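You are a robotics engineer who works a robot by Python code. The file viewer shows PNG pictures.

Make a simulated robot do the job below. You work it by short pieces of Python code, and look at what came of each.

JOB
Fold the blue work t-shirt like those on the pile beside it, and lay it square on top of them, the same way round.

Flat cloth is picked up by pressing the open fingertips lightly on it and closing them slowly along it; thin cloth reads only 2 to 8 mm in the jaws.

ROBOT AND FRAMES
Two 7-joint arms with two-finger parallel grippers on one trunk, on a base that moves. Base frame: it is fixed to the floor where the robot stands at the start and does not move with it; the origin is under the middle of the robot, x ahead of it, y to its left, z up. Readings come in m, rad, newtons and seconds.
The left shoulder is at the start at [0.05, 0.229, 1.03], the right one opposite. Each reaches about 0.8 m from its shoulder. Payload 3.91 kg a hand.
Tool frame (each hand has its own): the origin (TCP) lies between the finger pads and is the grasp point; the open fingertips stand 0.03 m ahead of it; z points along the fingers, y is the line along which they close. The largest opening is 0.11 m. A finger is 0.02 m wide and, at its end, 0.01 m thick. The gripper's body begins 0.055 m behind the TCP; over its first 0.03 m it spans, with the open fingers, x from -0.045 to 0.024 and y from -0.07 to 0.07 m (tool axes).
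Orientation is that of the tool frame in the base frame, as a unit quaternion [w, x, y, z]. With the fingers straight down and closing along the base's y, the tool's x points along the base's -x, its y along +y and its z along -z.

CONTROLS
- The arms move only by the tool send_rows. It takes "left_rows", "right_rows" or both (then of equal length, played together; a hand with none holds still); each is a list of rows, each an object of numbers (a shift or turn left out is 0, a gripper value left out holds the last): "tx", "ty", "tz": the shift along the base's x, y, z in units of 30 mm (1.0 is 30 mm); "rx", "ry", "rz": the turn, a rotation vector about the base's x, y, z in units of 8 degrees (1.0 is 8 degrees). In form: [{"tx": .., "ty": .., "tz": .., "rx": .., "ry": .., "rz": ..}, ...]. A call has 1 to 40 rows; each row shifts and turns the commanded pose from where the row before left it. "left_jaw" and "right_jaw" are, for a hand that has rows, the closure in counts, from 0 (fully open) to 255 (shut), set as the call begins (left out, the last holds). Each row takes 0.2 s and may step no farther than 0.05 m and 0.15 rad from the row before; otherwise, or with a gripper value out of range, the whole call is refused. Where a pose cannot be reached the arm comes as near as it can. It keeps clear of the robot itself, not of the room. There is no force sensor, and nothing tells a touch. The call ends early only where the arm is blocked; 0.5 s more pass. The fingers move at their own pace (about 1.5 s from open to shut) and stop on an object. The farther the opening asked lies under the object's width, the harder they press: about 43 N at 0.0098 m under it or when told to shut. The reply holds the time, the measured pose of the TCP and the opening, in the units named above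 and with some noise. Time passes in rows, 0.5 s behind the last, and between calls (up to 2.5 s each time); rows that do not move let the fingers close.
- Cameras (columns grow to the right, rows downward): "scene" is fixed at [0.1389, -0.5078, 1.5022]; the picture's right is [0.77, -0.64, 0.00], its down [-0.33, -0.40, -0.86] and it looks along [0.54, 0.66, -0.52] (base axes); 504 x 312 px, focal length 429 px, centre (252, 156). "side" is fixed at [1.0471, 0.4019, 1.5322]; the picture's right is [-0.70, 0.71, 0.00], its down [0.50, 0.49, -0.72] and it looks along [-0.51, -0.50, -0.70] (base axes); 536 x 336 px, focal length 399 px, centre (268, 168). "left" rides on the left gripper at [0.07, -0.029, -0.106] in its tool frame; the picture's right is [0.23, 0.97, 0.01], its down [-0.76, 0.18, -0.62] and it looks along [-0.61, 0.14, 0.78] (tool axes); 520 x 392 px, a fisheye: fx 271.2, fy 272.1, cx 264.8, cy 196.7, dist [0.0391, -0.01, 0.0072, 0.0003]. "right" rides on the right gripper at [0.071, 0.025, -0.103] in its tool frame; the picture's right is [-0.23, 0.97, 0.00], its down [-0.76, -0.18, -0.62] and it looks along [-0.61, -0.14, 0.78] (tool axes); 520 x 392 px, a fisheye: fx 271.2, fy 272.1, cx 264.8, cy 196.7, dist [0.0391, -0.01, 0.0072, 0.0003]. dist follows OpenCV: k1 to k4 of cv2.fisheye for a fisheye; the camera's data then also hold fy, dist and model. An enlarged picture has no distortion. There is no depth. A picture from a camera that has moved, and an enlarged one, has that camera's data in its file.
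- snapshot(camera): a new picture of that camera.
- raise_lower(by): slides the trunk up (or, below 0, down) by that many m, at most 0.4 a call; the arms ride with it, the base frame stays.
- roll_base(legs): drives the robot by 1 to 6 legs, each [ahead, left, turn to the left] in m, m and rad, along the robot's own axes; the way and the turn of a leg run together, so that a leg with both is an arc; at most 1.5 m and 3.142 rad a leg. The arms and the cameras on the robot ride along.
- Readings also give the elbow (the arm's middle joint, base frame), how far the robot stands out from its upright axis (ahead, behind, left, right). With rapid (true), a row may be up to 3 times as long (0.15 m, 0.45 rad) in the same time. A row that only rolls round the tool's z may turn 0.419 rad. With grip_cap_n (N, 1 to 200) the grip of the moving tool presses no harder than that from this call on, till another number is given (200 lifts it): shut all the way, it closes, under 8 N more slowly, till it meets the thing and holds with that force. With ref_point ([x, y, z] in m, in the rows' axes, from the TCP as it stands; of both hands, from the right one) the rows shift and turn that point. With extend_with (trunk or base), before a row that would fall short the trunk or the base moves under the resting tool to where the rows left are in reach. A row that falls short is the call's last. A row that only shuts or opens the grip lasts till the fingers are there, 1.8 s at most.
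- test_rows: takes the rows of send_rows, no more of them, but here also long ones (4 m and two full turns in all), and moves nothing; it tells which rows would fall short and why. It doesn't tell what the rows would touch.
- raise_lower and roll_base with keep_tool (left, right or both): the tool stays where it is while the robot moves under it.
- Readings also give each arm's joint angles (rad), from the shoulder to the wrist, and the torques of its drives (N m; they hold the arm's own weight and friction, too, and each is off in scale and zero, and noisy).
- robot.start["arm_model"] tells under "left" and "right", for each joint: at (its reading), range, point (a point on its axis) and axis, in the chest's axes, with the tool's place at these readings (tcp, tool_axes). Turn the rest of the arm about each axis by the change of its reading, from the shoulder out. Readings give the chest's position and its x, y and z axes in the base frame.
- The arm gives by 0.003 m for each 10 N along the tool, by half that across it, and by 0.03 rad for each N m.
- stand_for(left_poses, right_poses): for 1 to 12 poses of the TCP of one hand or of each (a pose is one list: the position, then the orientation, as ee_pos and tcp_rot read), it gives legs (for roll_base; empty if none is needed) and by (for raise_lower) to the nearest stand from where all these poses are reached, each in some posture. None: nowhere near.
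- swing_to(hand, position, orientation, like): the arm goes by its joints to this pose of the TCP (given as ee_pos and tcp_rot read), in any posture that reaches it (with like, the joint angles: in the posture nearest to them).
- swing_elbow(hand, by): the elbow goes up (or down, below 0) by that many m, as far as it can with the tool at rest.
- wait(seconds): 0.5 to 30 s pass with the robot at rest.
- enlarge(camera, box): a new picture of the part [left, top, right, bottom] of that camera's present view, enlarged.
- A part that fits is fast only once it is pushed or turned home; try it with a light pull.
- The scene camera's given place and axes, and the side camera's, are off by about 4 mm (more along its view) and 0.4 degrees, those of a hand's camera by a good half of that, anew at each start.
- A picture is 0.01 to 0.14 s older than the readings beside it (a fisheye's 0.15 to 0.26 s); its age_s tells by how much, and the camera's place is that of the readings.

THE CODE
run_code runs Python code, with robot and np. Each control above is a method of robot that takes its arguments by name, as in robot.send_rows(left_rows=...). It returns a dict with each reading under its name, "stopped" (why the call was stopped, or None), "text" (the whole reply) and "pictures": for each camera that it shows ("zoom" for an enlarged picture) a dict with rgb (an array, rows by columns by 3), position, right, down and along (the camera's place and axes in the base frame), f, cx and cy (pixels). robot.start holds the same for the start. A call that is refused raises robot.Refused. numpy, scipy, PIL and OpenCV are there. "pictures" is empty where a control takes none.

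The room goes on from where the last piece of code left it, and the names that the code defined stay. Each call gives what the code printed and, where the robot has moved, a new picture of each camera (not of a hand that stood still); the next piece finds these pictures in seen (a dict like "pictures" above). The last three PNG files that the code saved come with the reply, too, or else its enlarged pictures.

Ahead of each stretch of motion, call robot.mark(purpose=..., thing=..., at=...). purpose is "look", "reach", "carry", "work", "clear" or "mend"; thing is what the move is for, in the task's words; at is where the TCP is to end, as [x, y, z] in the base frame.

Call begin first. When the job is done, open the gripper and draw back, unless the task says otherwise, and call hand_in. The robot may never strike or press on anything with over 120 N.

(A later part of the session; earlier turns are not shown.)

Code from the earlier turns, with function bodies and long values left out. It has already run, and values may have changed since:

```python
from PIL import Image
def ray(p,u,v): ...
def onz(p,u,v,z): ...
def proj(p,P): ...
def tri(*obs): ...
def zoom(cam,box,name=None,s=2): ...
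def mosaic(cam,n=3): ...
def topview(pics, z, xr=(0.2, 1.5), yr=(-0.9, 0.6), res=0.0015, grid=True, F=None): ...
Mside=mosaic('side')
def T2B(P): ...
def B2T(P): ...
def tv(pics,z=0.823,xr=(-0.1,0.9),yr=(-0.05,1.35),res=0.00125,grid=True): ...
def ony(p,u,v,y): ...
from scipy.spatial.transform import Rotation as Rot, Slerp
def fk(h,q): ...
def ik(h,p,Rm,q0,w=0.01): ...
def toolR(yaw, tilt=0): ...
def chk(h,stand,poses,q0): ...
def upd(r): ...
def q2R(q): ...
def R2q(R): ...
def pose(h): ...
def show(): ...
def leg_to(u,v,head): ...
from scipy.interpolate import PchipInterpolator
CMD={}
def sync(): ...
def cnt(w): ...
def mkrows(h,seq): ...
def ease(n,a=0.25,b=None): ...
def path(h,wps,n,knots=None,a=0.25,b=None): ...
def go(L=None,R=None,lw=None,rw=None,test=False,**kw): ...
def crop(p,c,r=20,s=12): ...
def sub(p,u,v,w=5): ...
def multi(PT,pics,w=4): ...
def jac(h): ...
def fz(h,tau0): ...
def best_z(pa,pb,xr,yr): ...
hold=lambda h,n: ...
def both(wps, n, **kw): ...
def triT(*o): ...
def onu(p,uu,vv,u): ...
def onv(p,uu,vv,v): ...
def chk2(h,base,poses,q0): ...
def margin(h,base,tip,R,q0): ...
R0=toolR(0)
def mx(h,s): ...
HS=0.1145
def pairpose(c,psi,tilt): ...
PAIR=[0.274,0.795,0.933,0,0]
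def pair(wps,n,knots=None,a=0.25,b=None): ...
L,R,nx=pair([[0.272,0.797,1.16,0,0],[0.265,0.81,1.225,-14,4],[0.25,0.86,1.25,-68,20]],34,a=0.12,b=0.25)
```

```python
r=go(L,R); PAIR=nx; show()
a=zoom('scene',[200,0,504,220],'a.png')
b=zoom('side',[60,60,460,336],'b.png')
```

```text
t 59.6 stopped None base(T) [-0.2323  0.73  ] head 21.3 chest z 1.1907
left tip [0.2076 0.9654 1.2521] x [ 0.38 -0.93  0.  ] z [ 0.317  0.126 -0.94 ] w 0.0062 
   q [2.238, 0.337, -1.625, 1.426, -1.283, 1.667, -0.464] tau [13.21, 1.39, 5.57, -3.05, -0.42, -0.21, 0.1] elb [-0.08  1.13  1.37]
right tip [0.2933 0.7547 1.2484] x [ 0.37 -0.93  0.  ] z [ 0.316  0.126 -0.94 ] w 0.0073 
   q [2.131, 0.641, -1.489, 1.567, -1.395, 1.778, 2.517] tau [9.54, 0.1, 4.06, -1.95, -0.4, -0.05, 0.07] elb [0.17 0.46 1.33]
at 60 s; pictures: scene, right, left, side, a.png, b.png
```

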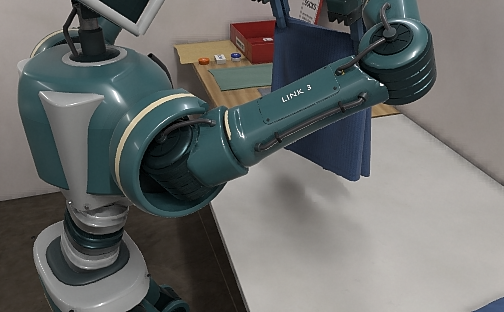

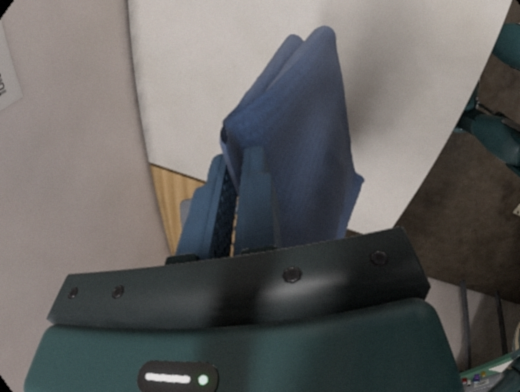

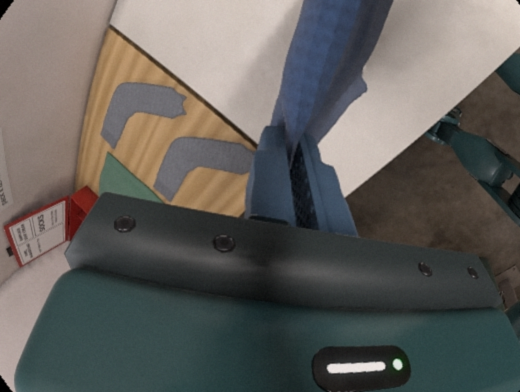

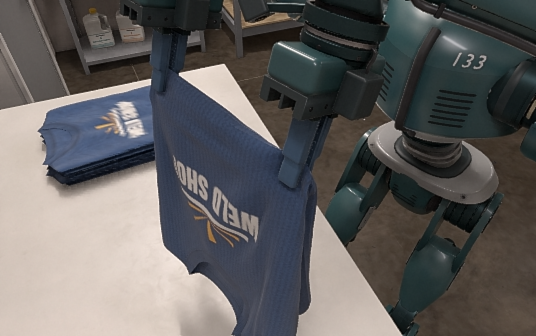

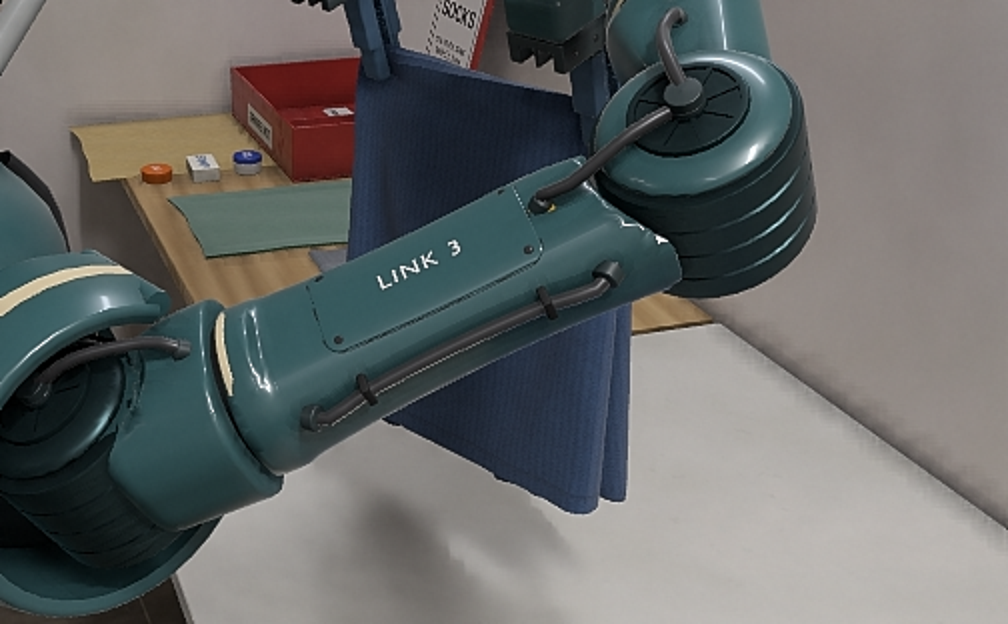

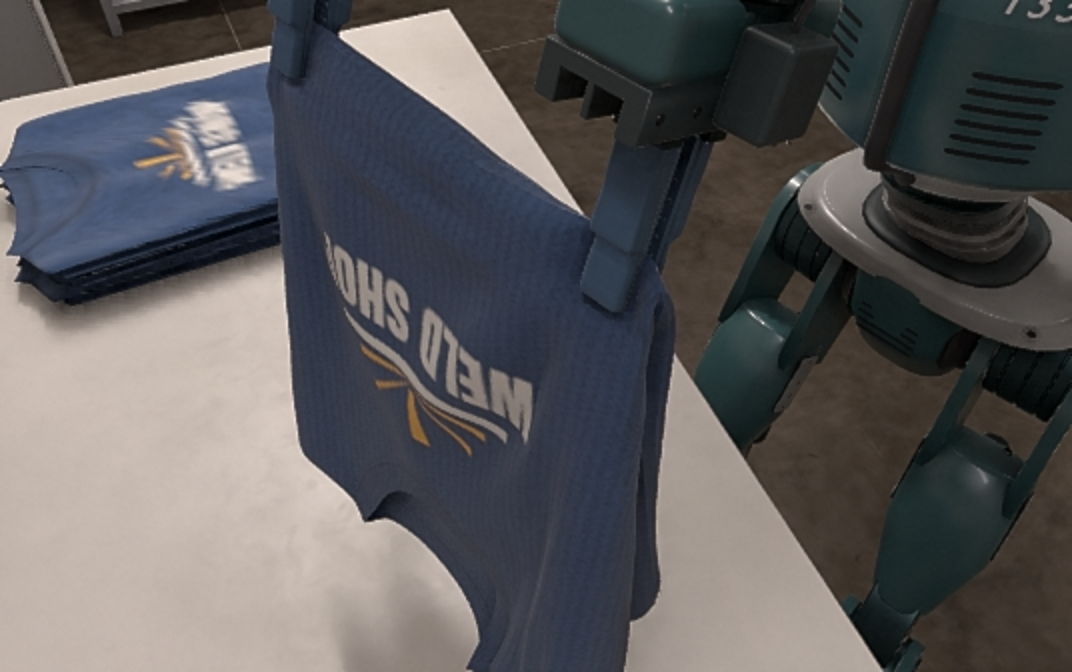

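```python
robot.mark(purpose='carry',thing='folded blue work t-shirt (onto the pile)',at=T2B([0.235,0.142,0.915]).tolist())
lg=leg_to(-0.235,0.25,3); print(lg)
r=upd(robot.roll_base(legs=[lg])); show(); sync()
b=zoom('side',[0,0,300,200],'b.png')
```

```text
[-0.10430064440309342, -0.47064021964036334, -0.3200845333908886]
t 64.4 stopped None base(T) [-0.2359  0.2469] head 3.3 chest z 1.1907
left tip [0.2559 0.3339 1.2521] x [ 0.07 -1.    0.  ] z [ 0.341  0.024 -0.94 ] w 0.0062 
   q [2.238, 0.339, -1.625, 1.428, -1.283, 1.667, -0.463] tau [13.07, 1.36, 5.65, -3.26, -0.43, -0.19, 0.04] elb [0.03 0.58 1.38]
right tip [0.2715 0.1062 1.2481] x [ 0.07 -1.   -0.  ] z [ 0.339  0.024 -0.94 ] w 0.0073 
   q [2.131, 0.642, -1.487, 1.569, -1.395, 1.777, 2.517] tau [9.41, -0.37, 4.27, -1.92, -0.45, -0.11, 0.08] elb [ 0.06 -0.13  1.33]
at 64 s; pictures: scene, right, left, side, b.png
```

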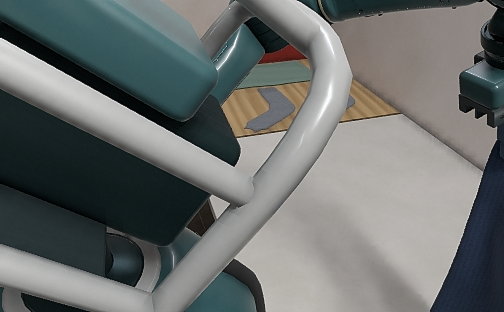

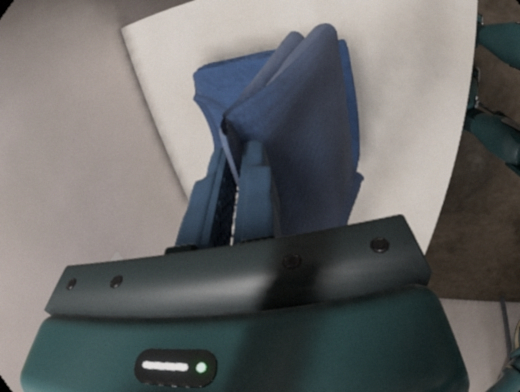

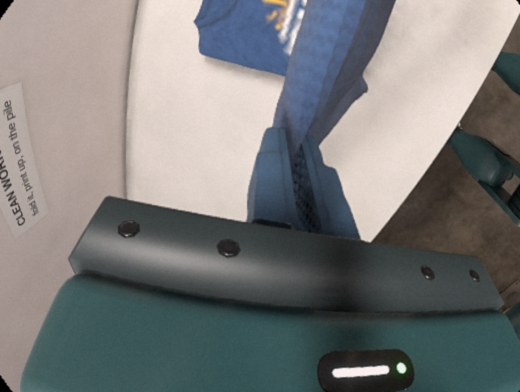

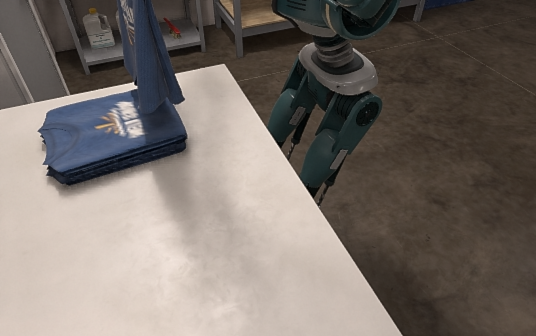

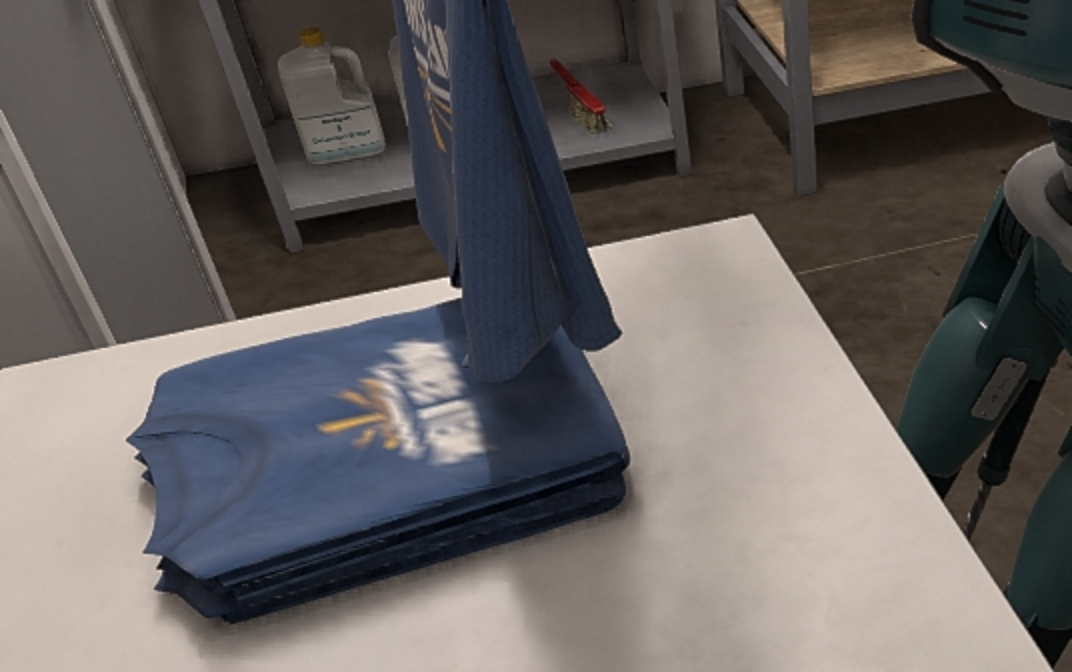

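```python
S6=dict(seen)
a=robot.enlarge(camera='left',box=[0,70,130,250])['pictures']['zoom']
Image.fromarray(a['rgb']).rotate(-90,expand=True).resize((784,1040)).save('a.png')
b=zoom('side',[100,30,230,130],'b.png')
ims=[tv([S6['left']],z=0.874,xr=(0.1,0.7),yr=(0.0,0.5),res=0.001),tv([S6['right']],z=0.87,xr=(0.1,0.7),yr=(0.0,0.5),res=0.001)]
Image.fromarray(np.hstack(ims)).save('c.png')
```

```text
at 65 s; pictures: a.png, b.png, c.png
```

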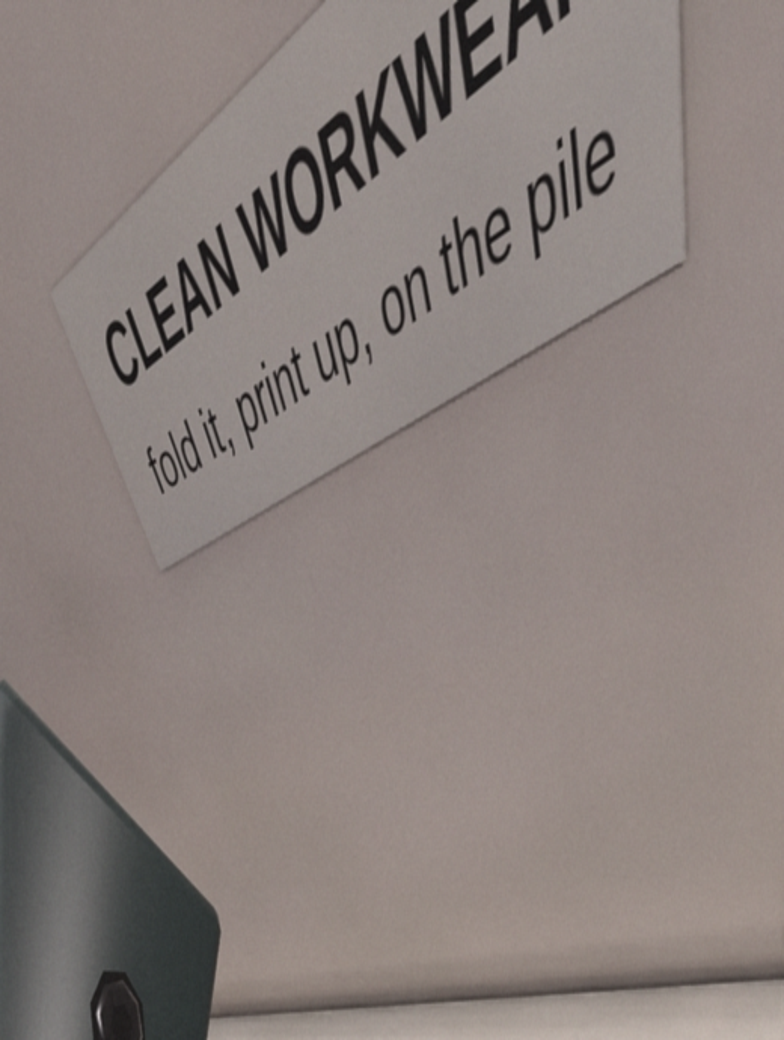

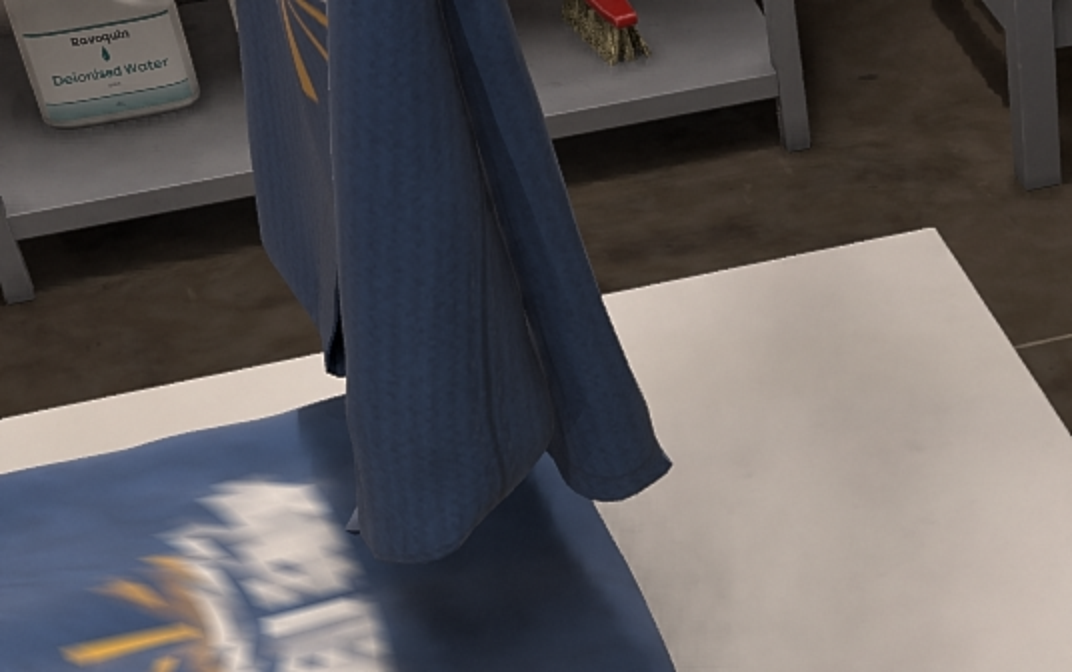

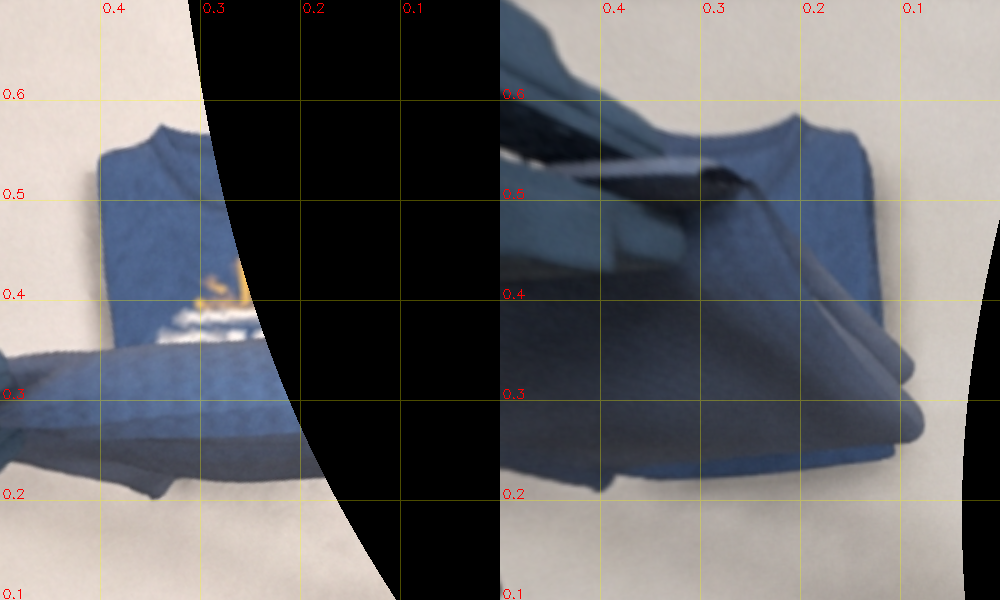

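```python
def axis_v(u): return 0.246+(u-0.23)*np.tan(np.radians(3.5))
c=(CMD['left'][0]+CMD['right'][0])/2; d=CMD['right'][0]-CMD['left'][0]
PAIR=[c[0],c[1],c[2],np.degrees(np.arctan2(d[1],d[0])),20.]; print(PAIR,np.linalg.norm(d))
L,R,nx=pair([[0.46,0.255,1.25,-86.5,53],[0.585,axis_v(0.585),1.225,-86.5,72]],20,a=0.25,b=0.45)
L1,R1,nx1=L,R,nx
sv=list(PAIR); PAIR=nx
L2,R2,nx2=pair([[0.50,axis_v(0.5),1.16,-86.5,62],[0.40,axis_v(0.4),1.07,-86.5,52],[0.315,axis_v(0.315),0.975,-86.5,45],[0.26,axis_v(0.26),0.90,-86.5,42]],20)
PAIR=sv
t=go(L1+L2,R1+R2,test=True)
if 'every row' in t['text']:
    r=go(L1,R1); PAIR=nx1; show()
    b=zoom('side',[0,0,260,200],'b.png')
```

```text
[np.float64(0.2636722315984019), np.float64(0.22005884632582096), np.float64(1.2500975362717963), np.float64(-86.06972645175517), 20.0] 0.22822156499135407
every row is in reach
t 69.6 stopped None base(T) [-0.2359  0.2471] head 3.3 chest z 1.1904
left tip [0.5785 0.3819 1.2267] x [ 0.06 -1.   -0.  ] z [ 0.948  0.056 -0.313] w 0.0062 
   q [1.861, 0.084, -1.873, 0.702, -2.155, 0.682, -0.511] tau [18.92, 1.29, 4.1, -2.84, -0.71, -0.46, 0.14] elb [0.1  0.5  1.27]
right tip [0.5921 0.1541 1.2225] x [ 0.06 -1.    0.  ] z [ 0.947  0.057 -0.315] w 0.0067 
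   q [1.78, 0.25, -1.646, 0.817, -2.304, 0.714, 2.525] tau [14.19, 1.28, 3.48, -0.93, -0.78, -0.45, 0.01] elb [ 0.13 -0.02  1.25]
at 70 s; pictures: scene, right, left, side, b.png
```

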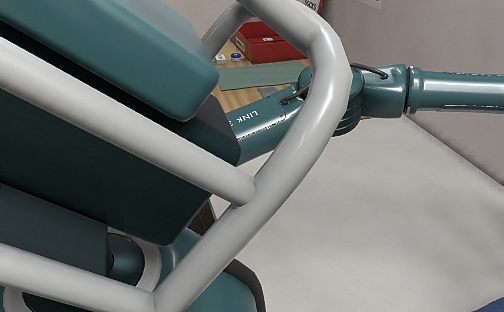

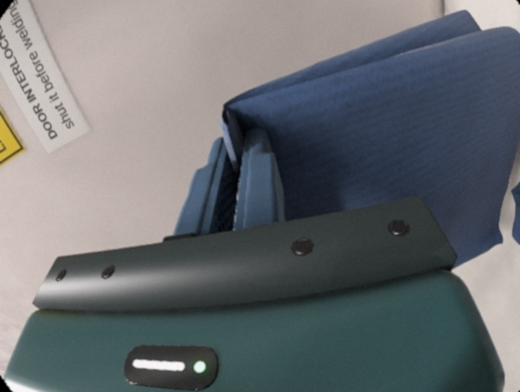

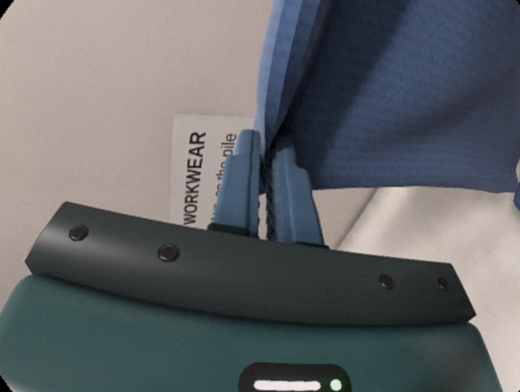

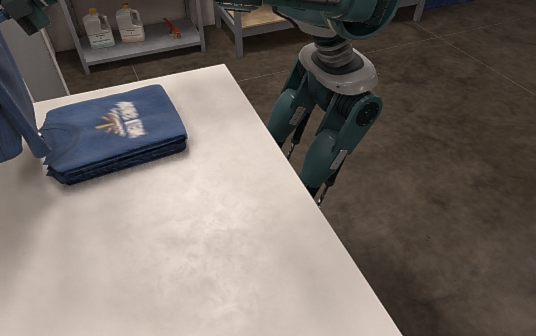

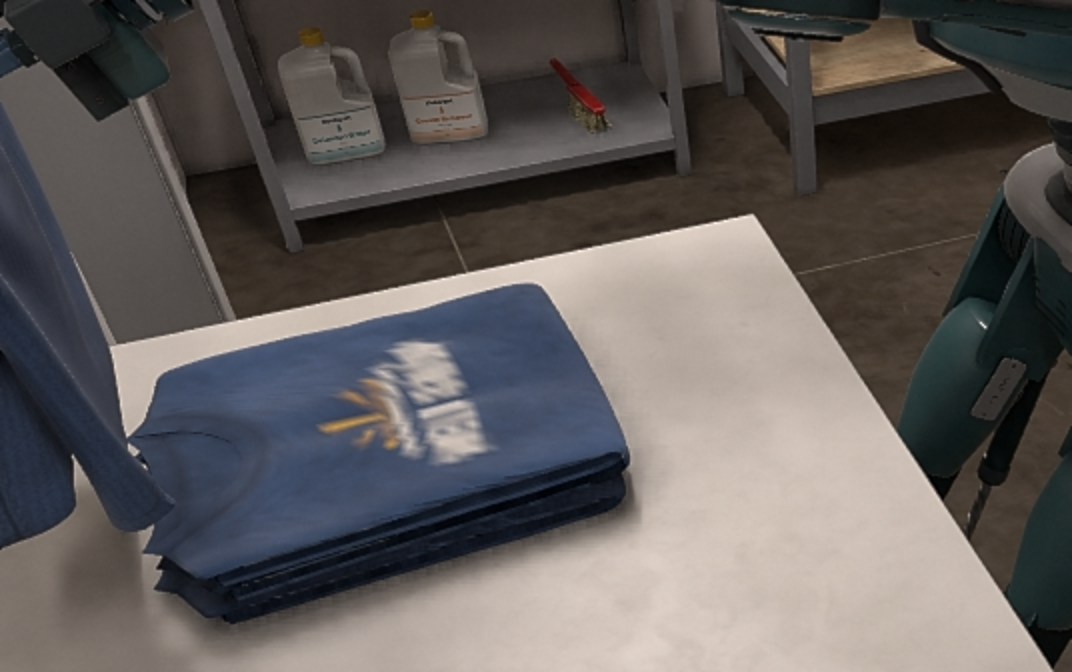

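```python
print(onv(b,175/2,503/2,0.39),onv(b,130/2,531/2,0.40))
L,R,nx=pair([[0.578,axis_v(0.578),1.18,-86.5,69],[0.535,axis_v(0.535),1.145,-86.5,64],[0.42,axis_v(0.42),1.055,-86.5,53]],16,a=0.25,b=0.25)
r=go(L,R); PAIR=nx; show()
b=zoom('side',[0,30,230,200],'b.png')
```

```text
[0.5306 0.39   0.925 ] [0.5614 0.4    0.9185]
t 73.8 stopped None base(T) [-0.2359  0.2471] head 3.3 chest z 1.191
left tip [0.4131 0.3718 1.0572] x [ 0.06 -1.   -0.  ] z [ 0.798  0.047 -0.601] w 0.0059 
   q [1.857, 0.417, -1.962, 1.618, -2.29, 1.044, -0.045] tau [16.03, 0.43, 6.85, -2.32, -0.64, -0.05, 0.06] elb [0.08 0.6  1.27]
right tip [0.427  0.1447 1.0537] x [ 0.06 -1.    0.  ] z [ 0.798  0.05  -0.601] w 0.0067 
   q [1.693, 0.614, -1.751, 1.682, -2.384, 1.086, 2.909] tau [11.64, 0.75, 5.04, -0.86, -0.68, -0.01, -0.09] elb [ 0.1  -0.12  1.22]
at 74 s; pictures: scene, right, left, side, b.png
```

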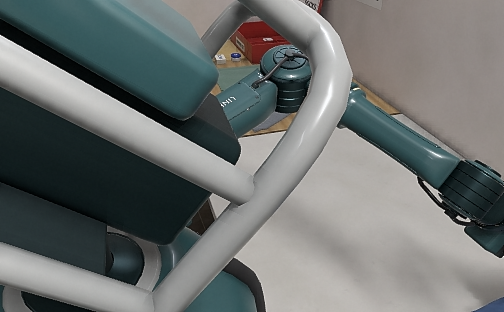

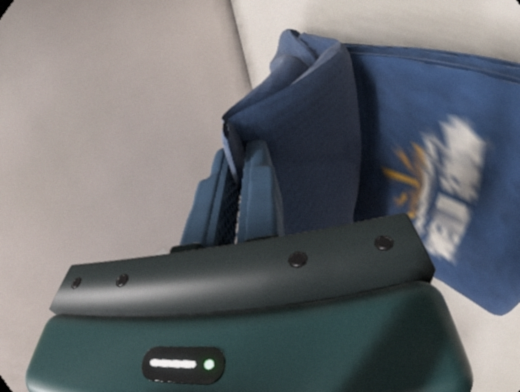

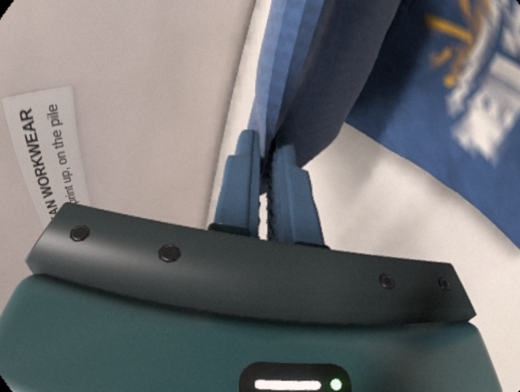

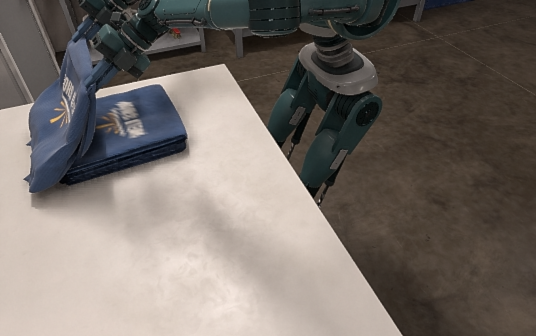

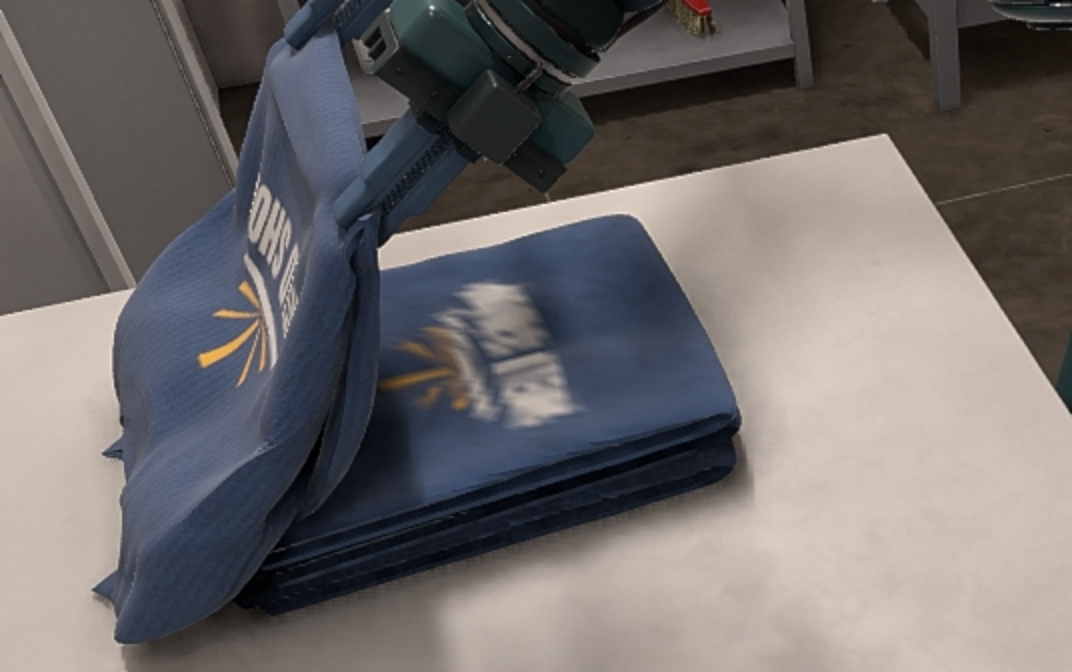

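```python
L,R,nx=pair([[0.325,axis_v(0.325)-0.002,0.975,-86.5,46],[0.26,axis_v(0.26)-0.002,0.903,-86.5,42]],13,a=0.2,b=0.5)
t=go(L,R,test=True)
if 'every row' in t['text']:
    r=go(L,R); PAIR=nx; show()
    b=zoom('side',[10,50,230,200],'b.png')
    Image.fromarray(np.hstack([tv(Mside,z=0.872,xr=(0.15,0.68),yr=(0.05,0.5),res=0.0008),tv(mosaic('side'),z=0.892,xr=(0.15,0.68),yr=(0.05,0.5),res=0.0008)])).save('a.png')
```

```text
every row is in reach
t 77.3 stopped None base(T) [-0.2359  0.2471] head 3.3 chest z 1.1908
left tip [0.2536 0.3604 0.905 ] x [ 0.06 -1.    0.  ] z [ 0.67   0.043 -0.741] w 0.005 
   q [1.658, 0.457, -2.094, 2.049, -2.517, 1.26, 0.354] tau [12.17, 0.52, 5.55, -0.09, -0.57, 0.06, 0.09] elb [0.08 0.62 1.21]
right tip [0.2674 0.1319 0.9014] x [ 0.06 -1.    0.  ] z [ 0.67   0.038 -0.742] w 0.0067 
   q [1.047, 0.773, -1.433, 2.122, -2.73, 1.403, 2.957] tau [8.41, 1.35, 3.99, 2.19, -0.6, -0.07, 0.0] elb [ 0.05 -0.17  1.08]
at 77 s; pictures: scene, right, left, side, b.png, a.png
```

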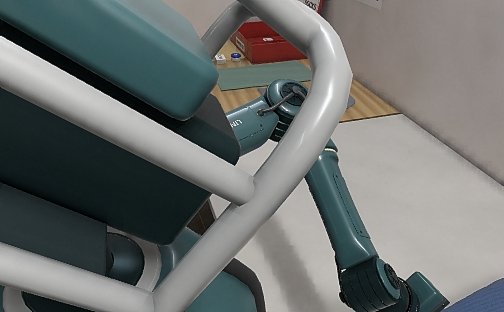

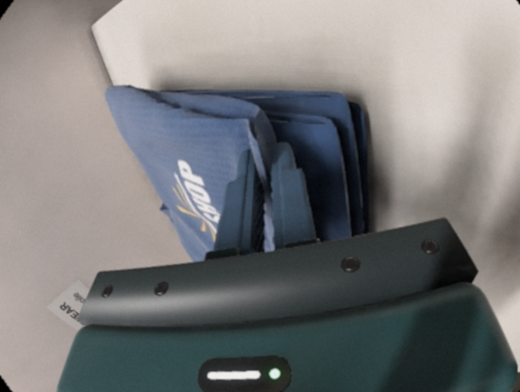

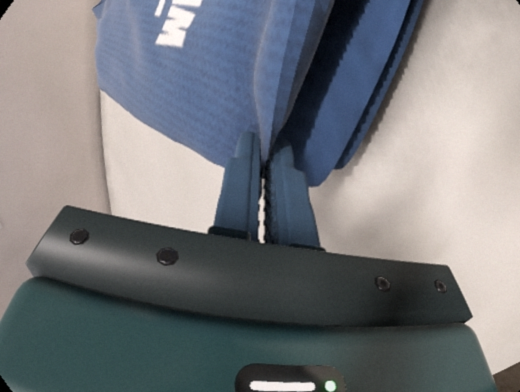

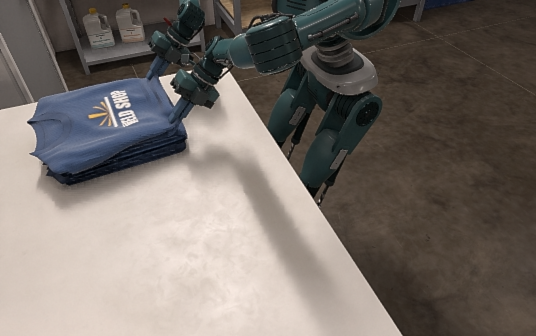

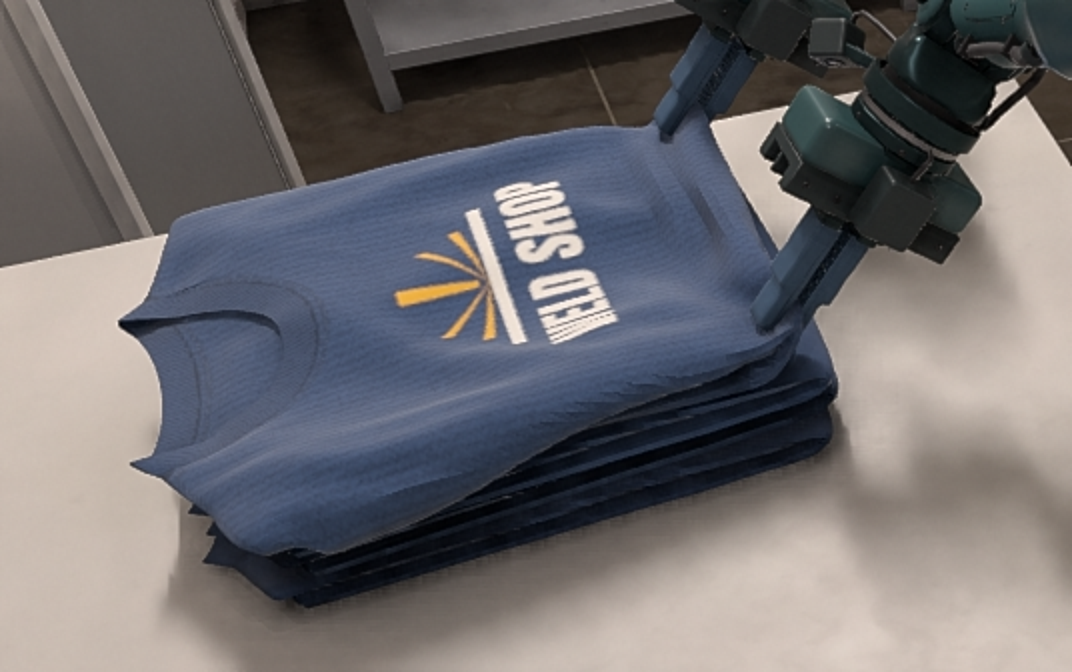

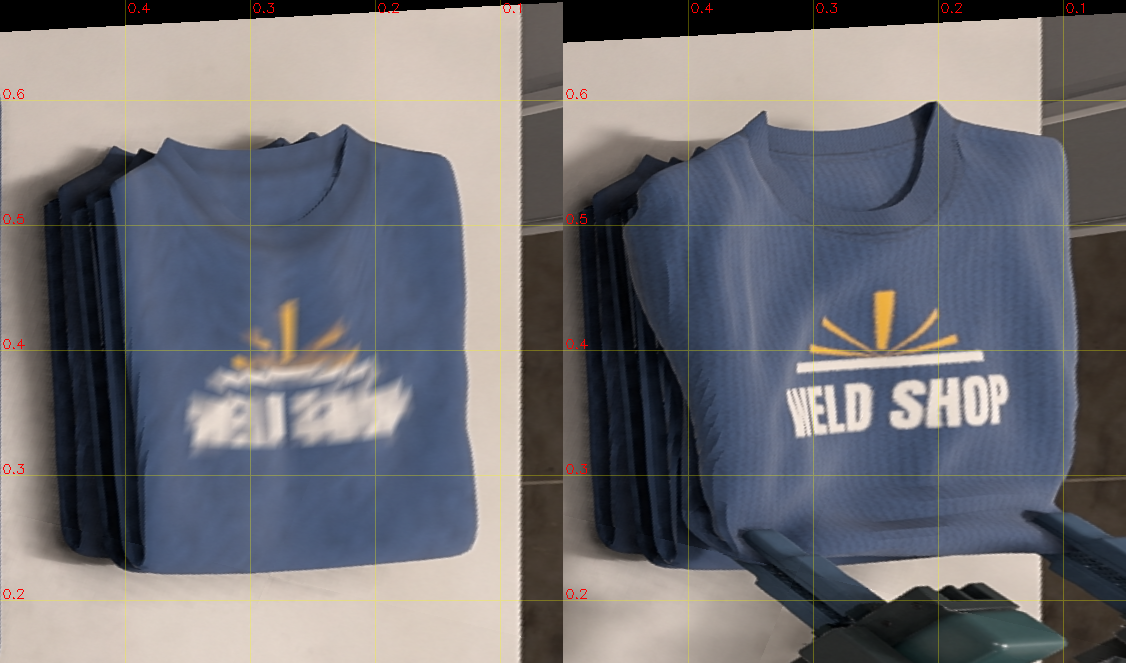

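```python
S7=dict(seen)
a=robot.enlarge(camera='right',box=[80,50,400,290])['pictures']['zoom']; Image.fromarray(a['rgb']).resize((1040,784),Image.BICUBIC).save('a.png')
c=robot.enlarge(camera='left',box=[70,0,430,270])['pictures']['zoom']; Image.fromarray(c['rgb']).resize((1040,784),Image.BICUBIC).save('c.png')
d=zoom('side',[25,125,125,190],'d.png')
```

```text
at 77 s; pictures: a.png, c.png, d.png
```

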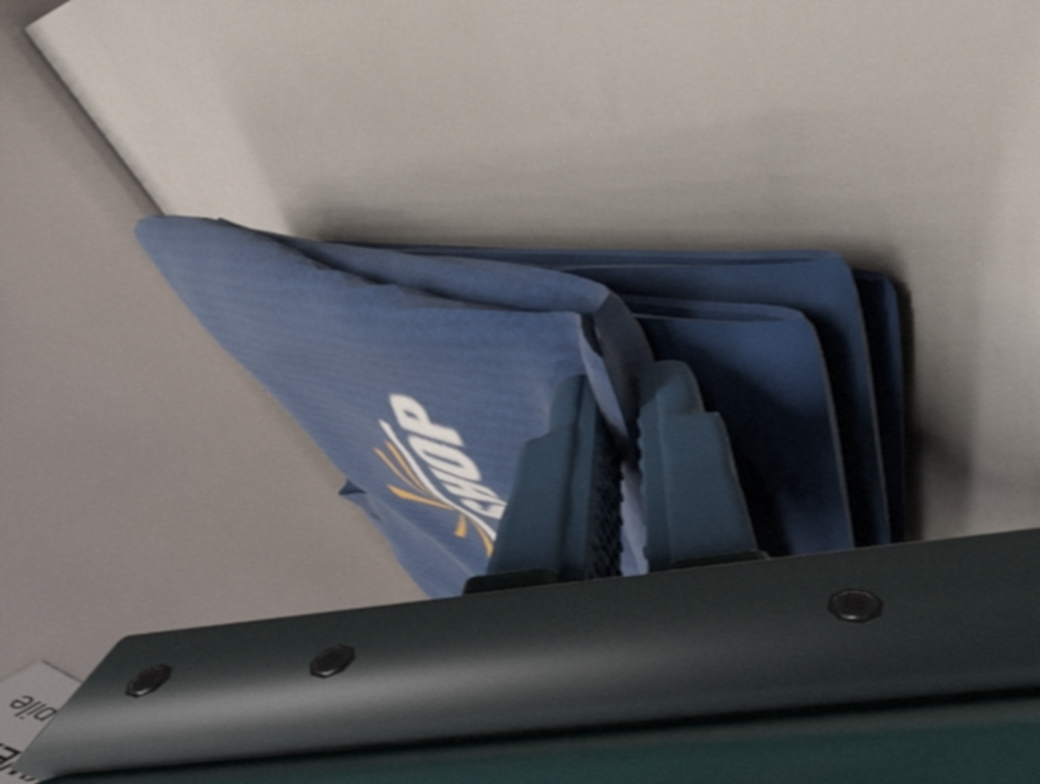

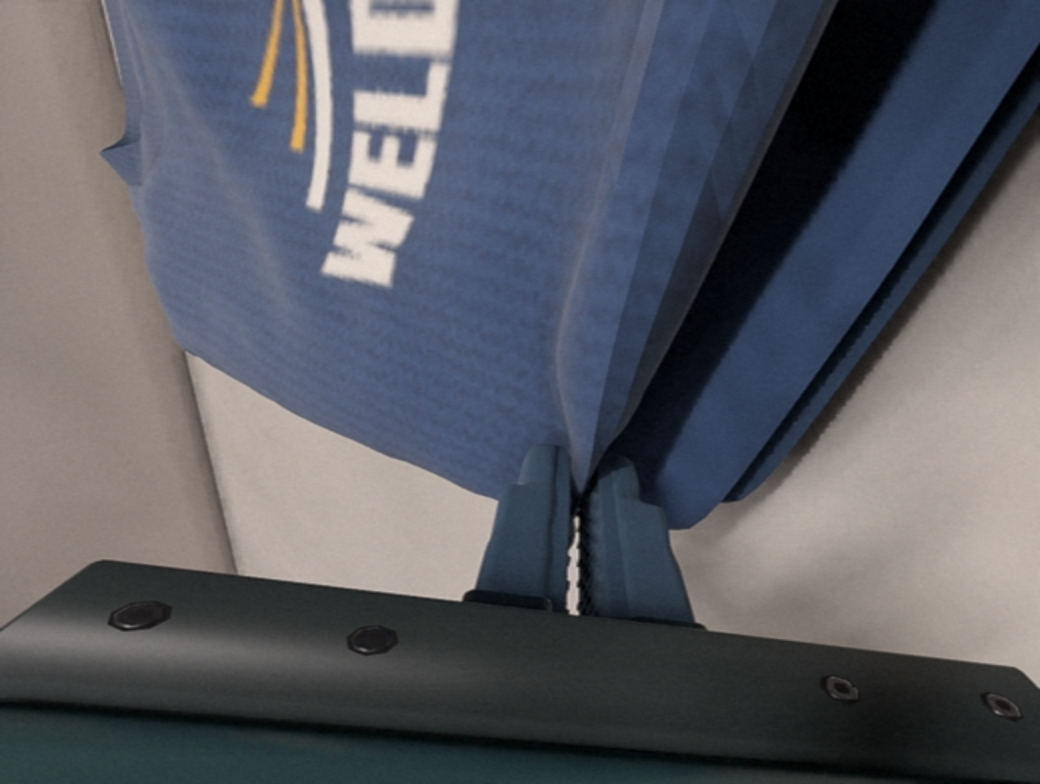

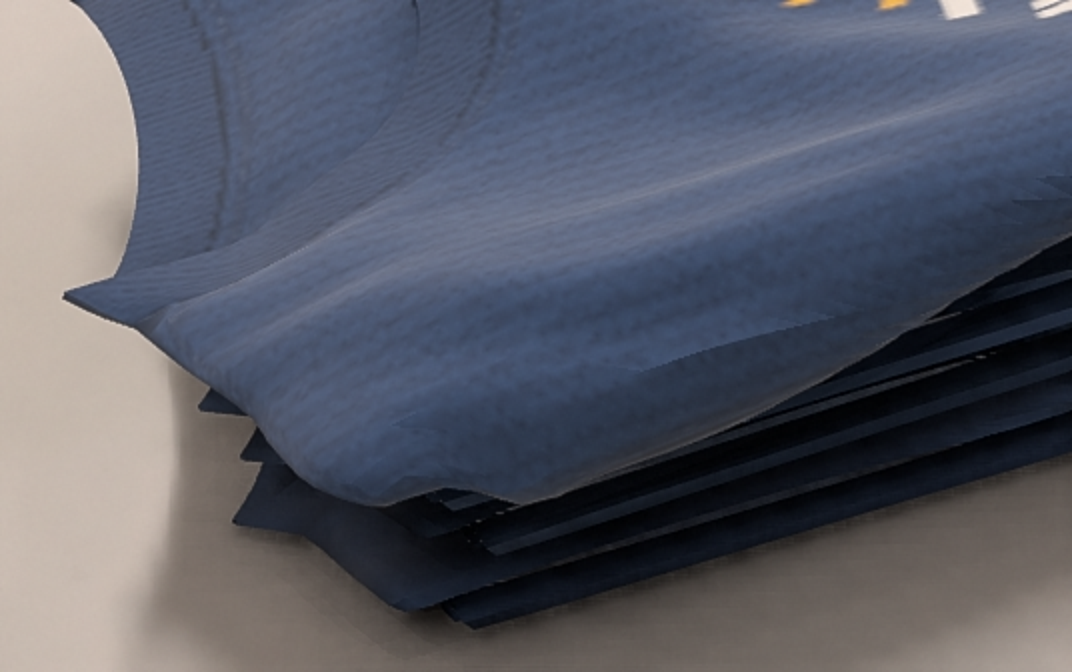

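```python
h=lambda p,x,y:(p,x/2,y/2)
print('L collar',triT(h(b,131,463),h(c,102,151)))
print('R collar',triT(h(b,118,321),h(a,338,492)))
print('R shoulder',triT(h(b,175,220),h(a,137,228)))
print('bar L',triT(h(b,519,343),h(c,313,208)))
print('bar R',triT(h(b,472,210),h(a,385,421)))
print('ray tip',triT(h(b,396,298),h(a,389,488)))
print('L shoulder',triT(h(b,250,553),h(c,180,345)),triT(h(b,330,552),h(c,186,352)))
print('pile near right top',B2T(onz(*h(a,808,320),0.868)),'near left',B2T(onz(*h(c,690,528),0.87)))
print('fold right corner',B2T(onz(*h(a,605,292),0.89)),B2T(onz(*h(a,580,316),0.905)))
```

```text
L collar (array([0.598 , 0.3186, 0.8882]), array([0.0092, 0.0092]))
R collar (array([0.5848, 0.2213, 0.876 ]), array([0.027, 0.027]))
R shoulder (array([0.5729, 0.0808, 0.8796]), array([0.0009, 0.0009]))
bar L (array([0.3907, 0.3031, 0.8955]), array([0.0095, 0.0095]))
bar R (array([0.3989, 0.1424, 0.883 ]), array([0.0041, 0.0041]))
ray tip (array([0.456 , 0.1935, 0.8667]), array([0.0058, 0.0058]))
L shoulder (array([0.5511, 0.3897, 0.8761]), array([0.0185, 0.0185])) (array([0.5179, 0.3909, 0.8763]), array([0.0287, 0.0287]))
pile near right top [0.2441 0.1007 0.868 ] near left [0.2523 0.334  0.87  ]
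fold right corner [0.2754 0.0897 0.89  ] [0.2672 0.0883 0.905 ]
at 77 s; pictures: none, as the robot has not moved
```

```python
print(a['rgb'].shape,c['rgb'].shape,{k:v for k,v in c.items() if k!='rgb'})
print('near left raw',B2T(onz(S7['left'],318,186,0.87)),'near right raw',B2T(onz(S7['right'],333,120,0.868)))
for hh in('left','right'):
    t_,R_=pose(hh); print(hh,t_,proj(b,T2B(t_))*2)
ims=[tv([S7['left']],z=0.872,xr=(0.15,0.68),yr=(0.05,0.5),res=0.0008),tv([S7['right']],z=0.868,xr=(0.15,0.68),yr=(0.05,0.5),res=0.0008)]
Image.fromarray(np.hstack(ims)).save('a.png')
```

```text
(520, 520, 3) (520, 520, 3) {'position': array([ 0.5476, -0.3935,  1.0145]), 'right': array([-0.7566,  0.0174, -0.6537]), 'down': array([-0.2736,  0.8995,  0.3406]), 'along': array([ 0.5939,  0.4366, -0.6758]), 'f': 273.3, 'cx': 289.7, 'cy': 360.8, 'age_s': 0.196}
near left raw [0.2289 0.3811 0.87  ] near right raw [0.2449 0.1202 0.868 ]
left [0.2536 0.3604 0.905 ] [[762.5655 317.2105]]
right [0.2674 0.1319 0.9014] [[664.7891 129.4693]]
at 77 s; pictures: a.png
```

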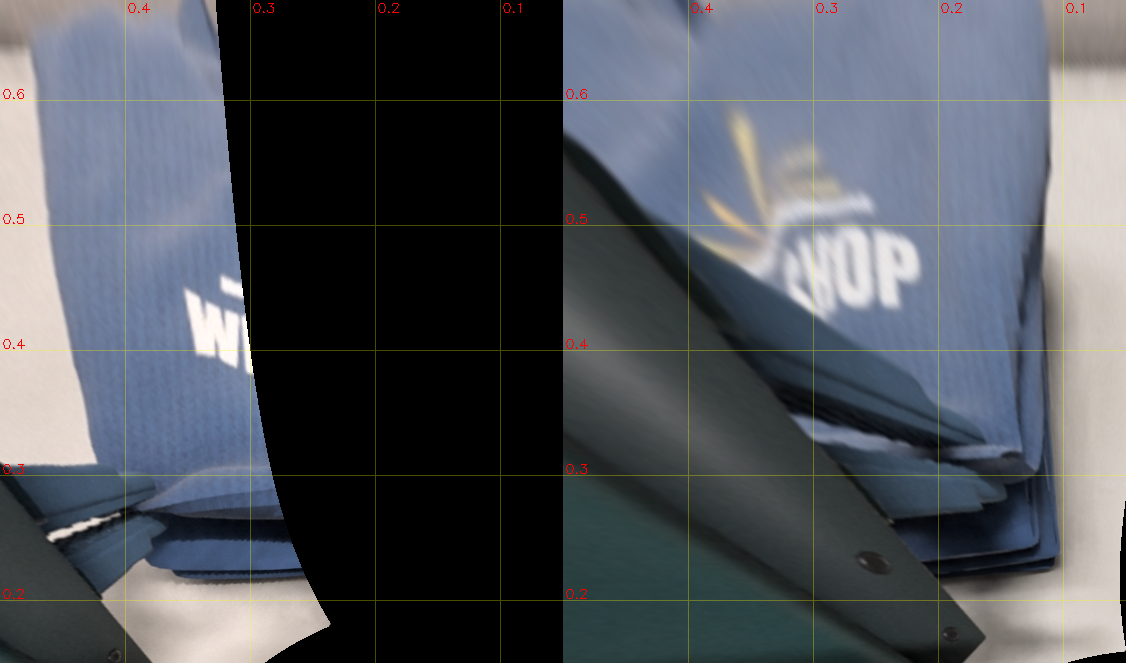

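```python
hs=lambda p,x,y:(p,x/2,y/2); hq=lambda p,x,y:(p,x/2,y*520/784)
print('L collar',triT(hs(b,131,463),hq(c,102,151)),triT(hs(b,131,463),hq(a,338,492)))
print('R collar',triT(hs(b,118,321),hq(a,338,492)))
print('R shoulder',triT(hs(b,175,220),hq(a,137,228)))
print('bar L',triT(hs(b,519,343),hq(c,313,208)))
print('bar R',triT(hs(b,472,210),hq(a,385,421)))
print('ray tip',triT(hs(b,396,298),hq(a,389,488)))
print('L shoulder',triT(hs(b,250,553),hq(c,165,310)),triT(hs(b,330,552),hq(c,186,352)))
print('pile near right top',B2T(onz(*hq(a,808,320),0.868)),'near left',B2T(onz(*hq(c,690,528),0.87)))
print('fold right corner',B2T(onz(*hq(a,605,292),0.89)),B2T(onz(*hq(a,580,316),0.905)))
```

```text
L collar (array([0.593 , 0.3348, 0.8964]), array([0.0061, 0.0061])) (array([0.5913, 0.3411, 0.8968]), array([0.0028, 0.0028]))
R collar (array([0.5643, 0.3023, 0.9285]), array([0.0259, 0.0259]))
R shoulder (array([0.5677, 0.107 , 0.8963]), array([0.0022, 0.0022]))
bar L (array([0.3886, 0.3171, 0.9011]), array([0.0055, 0.0055]))
bar R (array([0.3959, 0.185 , 0.9077]), array([0.0027, 0.0027]))
ray tip (array([0.4476, 0.2575, 0.9064]), array([0.0034, 0.0034]))
L shoulder (array([0.5435, 0.4172, 0.8941]), array([0.0147, 0.0147])) (array([0.5069, 0.4334, 0.898 ]), array([0.0175, 0.0175]))
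pile near right top [0.2444 0.1228 0.868 ] near left [0.2282 0.3807 0.87  ]
fold right corner [0.2811 0.1099 0.89  ] [0.2739 0.1091 0.905 ]
at 77 s; pictures: none, as the robot has not moved
```

```python
L,R,nx=pair([[0.247,axis_v(0.247)-0.001,0.895,-86.5,41]],4,a=0.4)
t=go(L,R,test=True); assert 'every row' in t['text']
r=go(L,R); PAIR=nx
robot.mark(purpose='clear',thing='folded blue work t-shirt',at=T2B([0.185,0.13,1.0]).tolist())
L,R,nx=pair([[0.217,0.244,0.918,-86.5,37],[0.195,0.243,0.975,-86.5,24]],9,a=0.4,b=0.3)
L=hold('left',2)+L; R=hold('right',2)+R
t=go(L,R,test=True); assert 'every row' in t['text']
r=go(L,R,lw=0.035,rw=0.035); PAIR=nx; show()
b=zoom('side',[10,50,230,200],'b.png')
Image.fromarray(np.hstack([tv(Mside,z=0.872,xr=(0.15,0.68),yr=(0.05,0.5),res=0.0008),tv(mosaic('side'),z=0.895,xr=(0.15,0.68),yr=(0.05,0.5),res=0.0008)])).save('a.png')
```

```text
every row is in reach
every row is in reach
t 81.9 stopped None base(T) [-0.2359  0.2471] head 3.3 chest z 1.1906
left tip [0.1885 0.3575 0.9768] x [ 0.06 -1.    0.  ] z [ 0.411  0.022 -0.912] w 0.035 
   q [1.854, 0.543, -1.909, 2.164, -1.909, 1.304, 0.119] tau [12.08, -0.06, 6.06, -0.9, -0.49, 0.01, 0.14] elb [0.06 0.64 1.26]
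right tip [0.2029 0.1296 0.9733] x [ 0.06 -1.   -0.  ] z [ 0.407  0.024 -0.913] w 0.0347 
   q [1.218, 0.768, -1.25, 2.239, -2.145, 1.698, 2.913] tau [8.35, 1.59, 4.28, 1.48, -0.49, 0.03, 0.03] elb [ 0.06 -0.17  1.12]
at 82 s; pictures: scene, right, left, side, b.png, a.png
```

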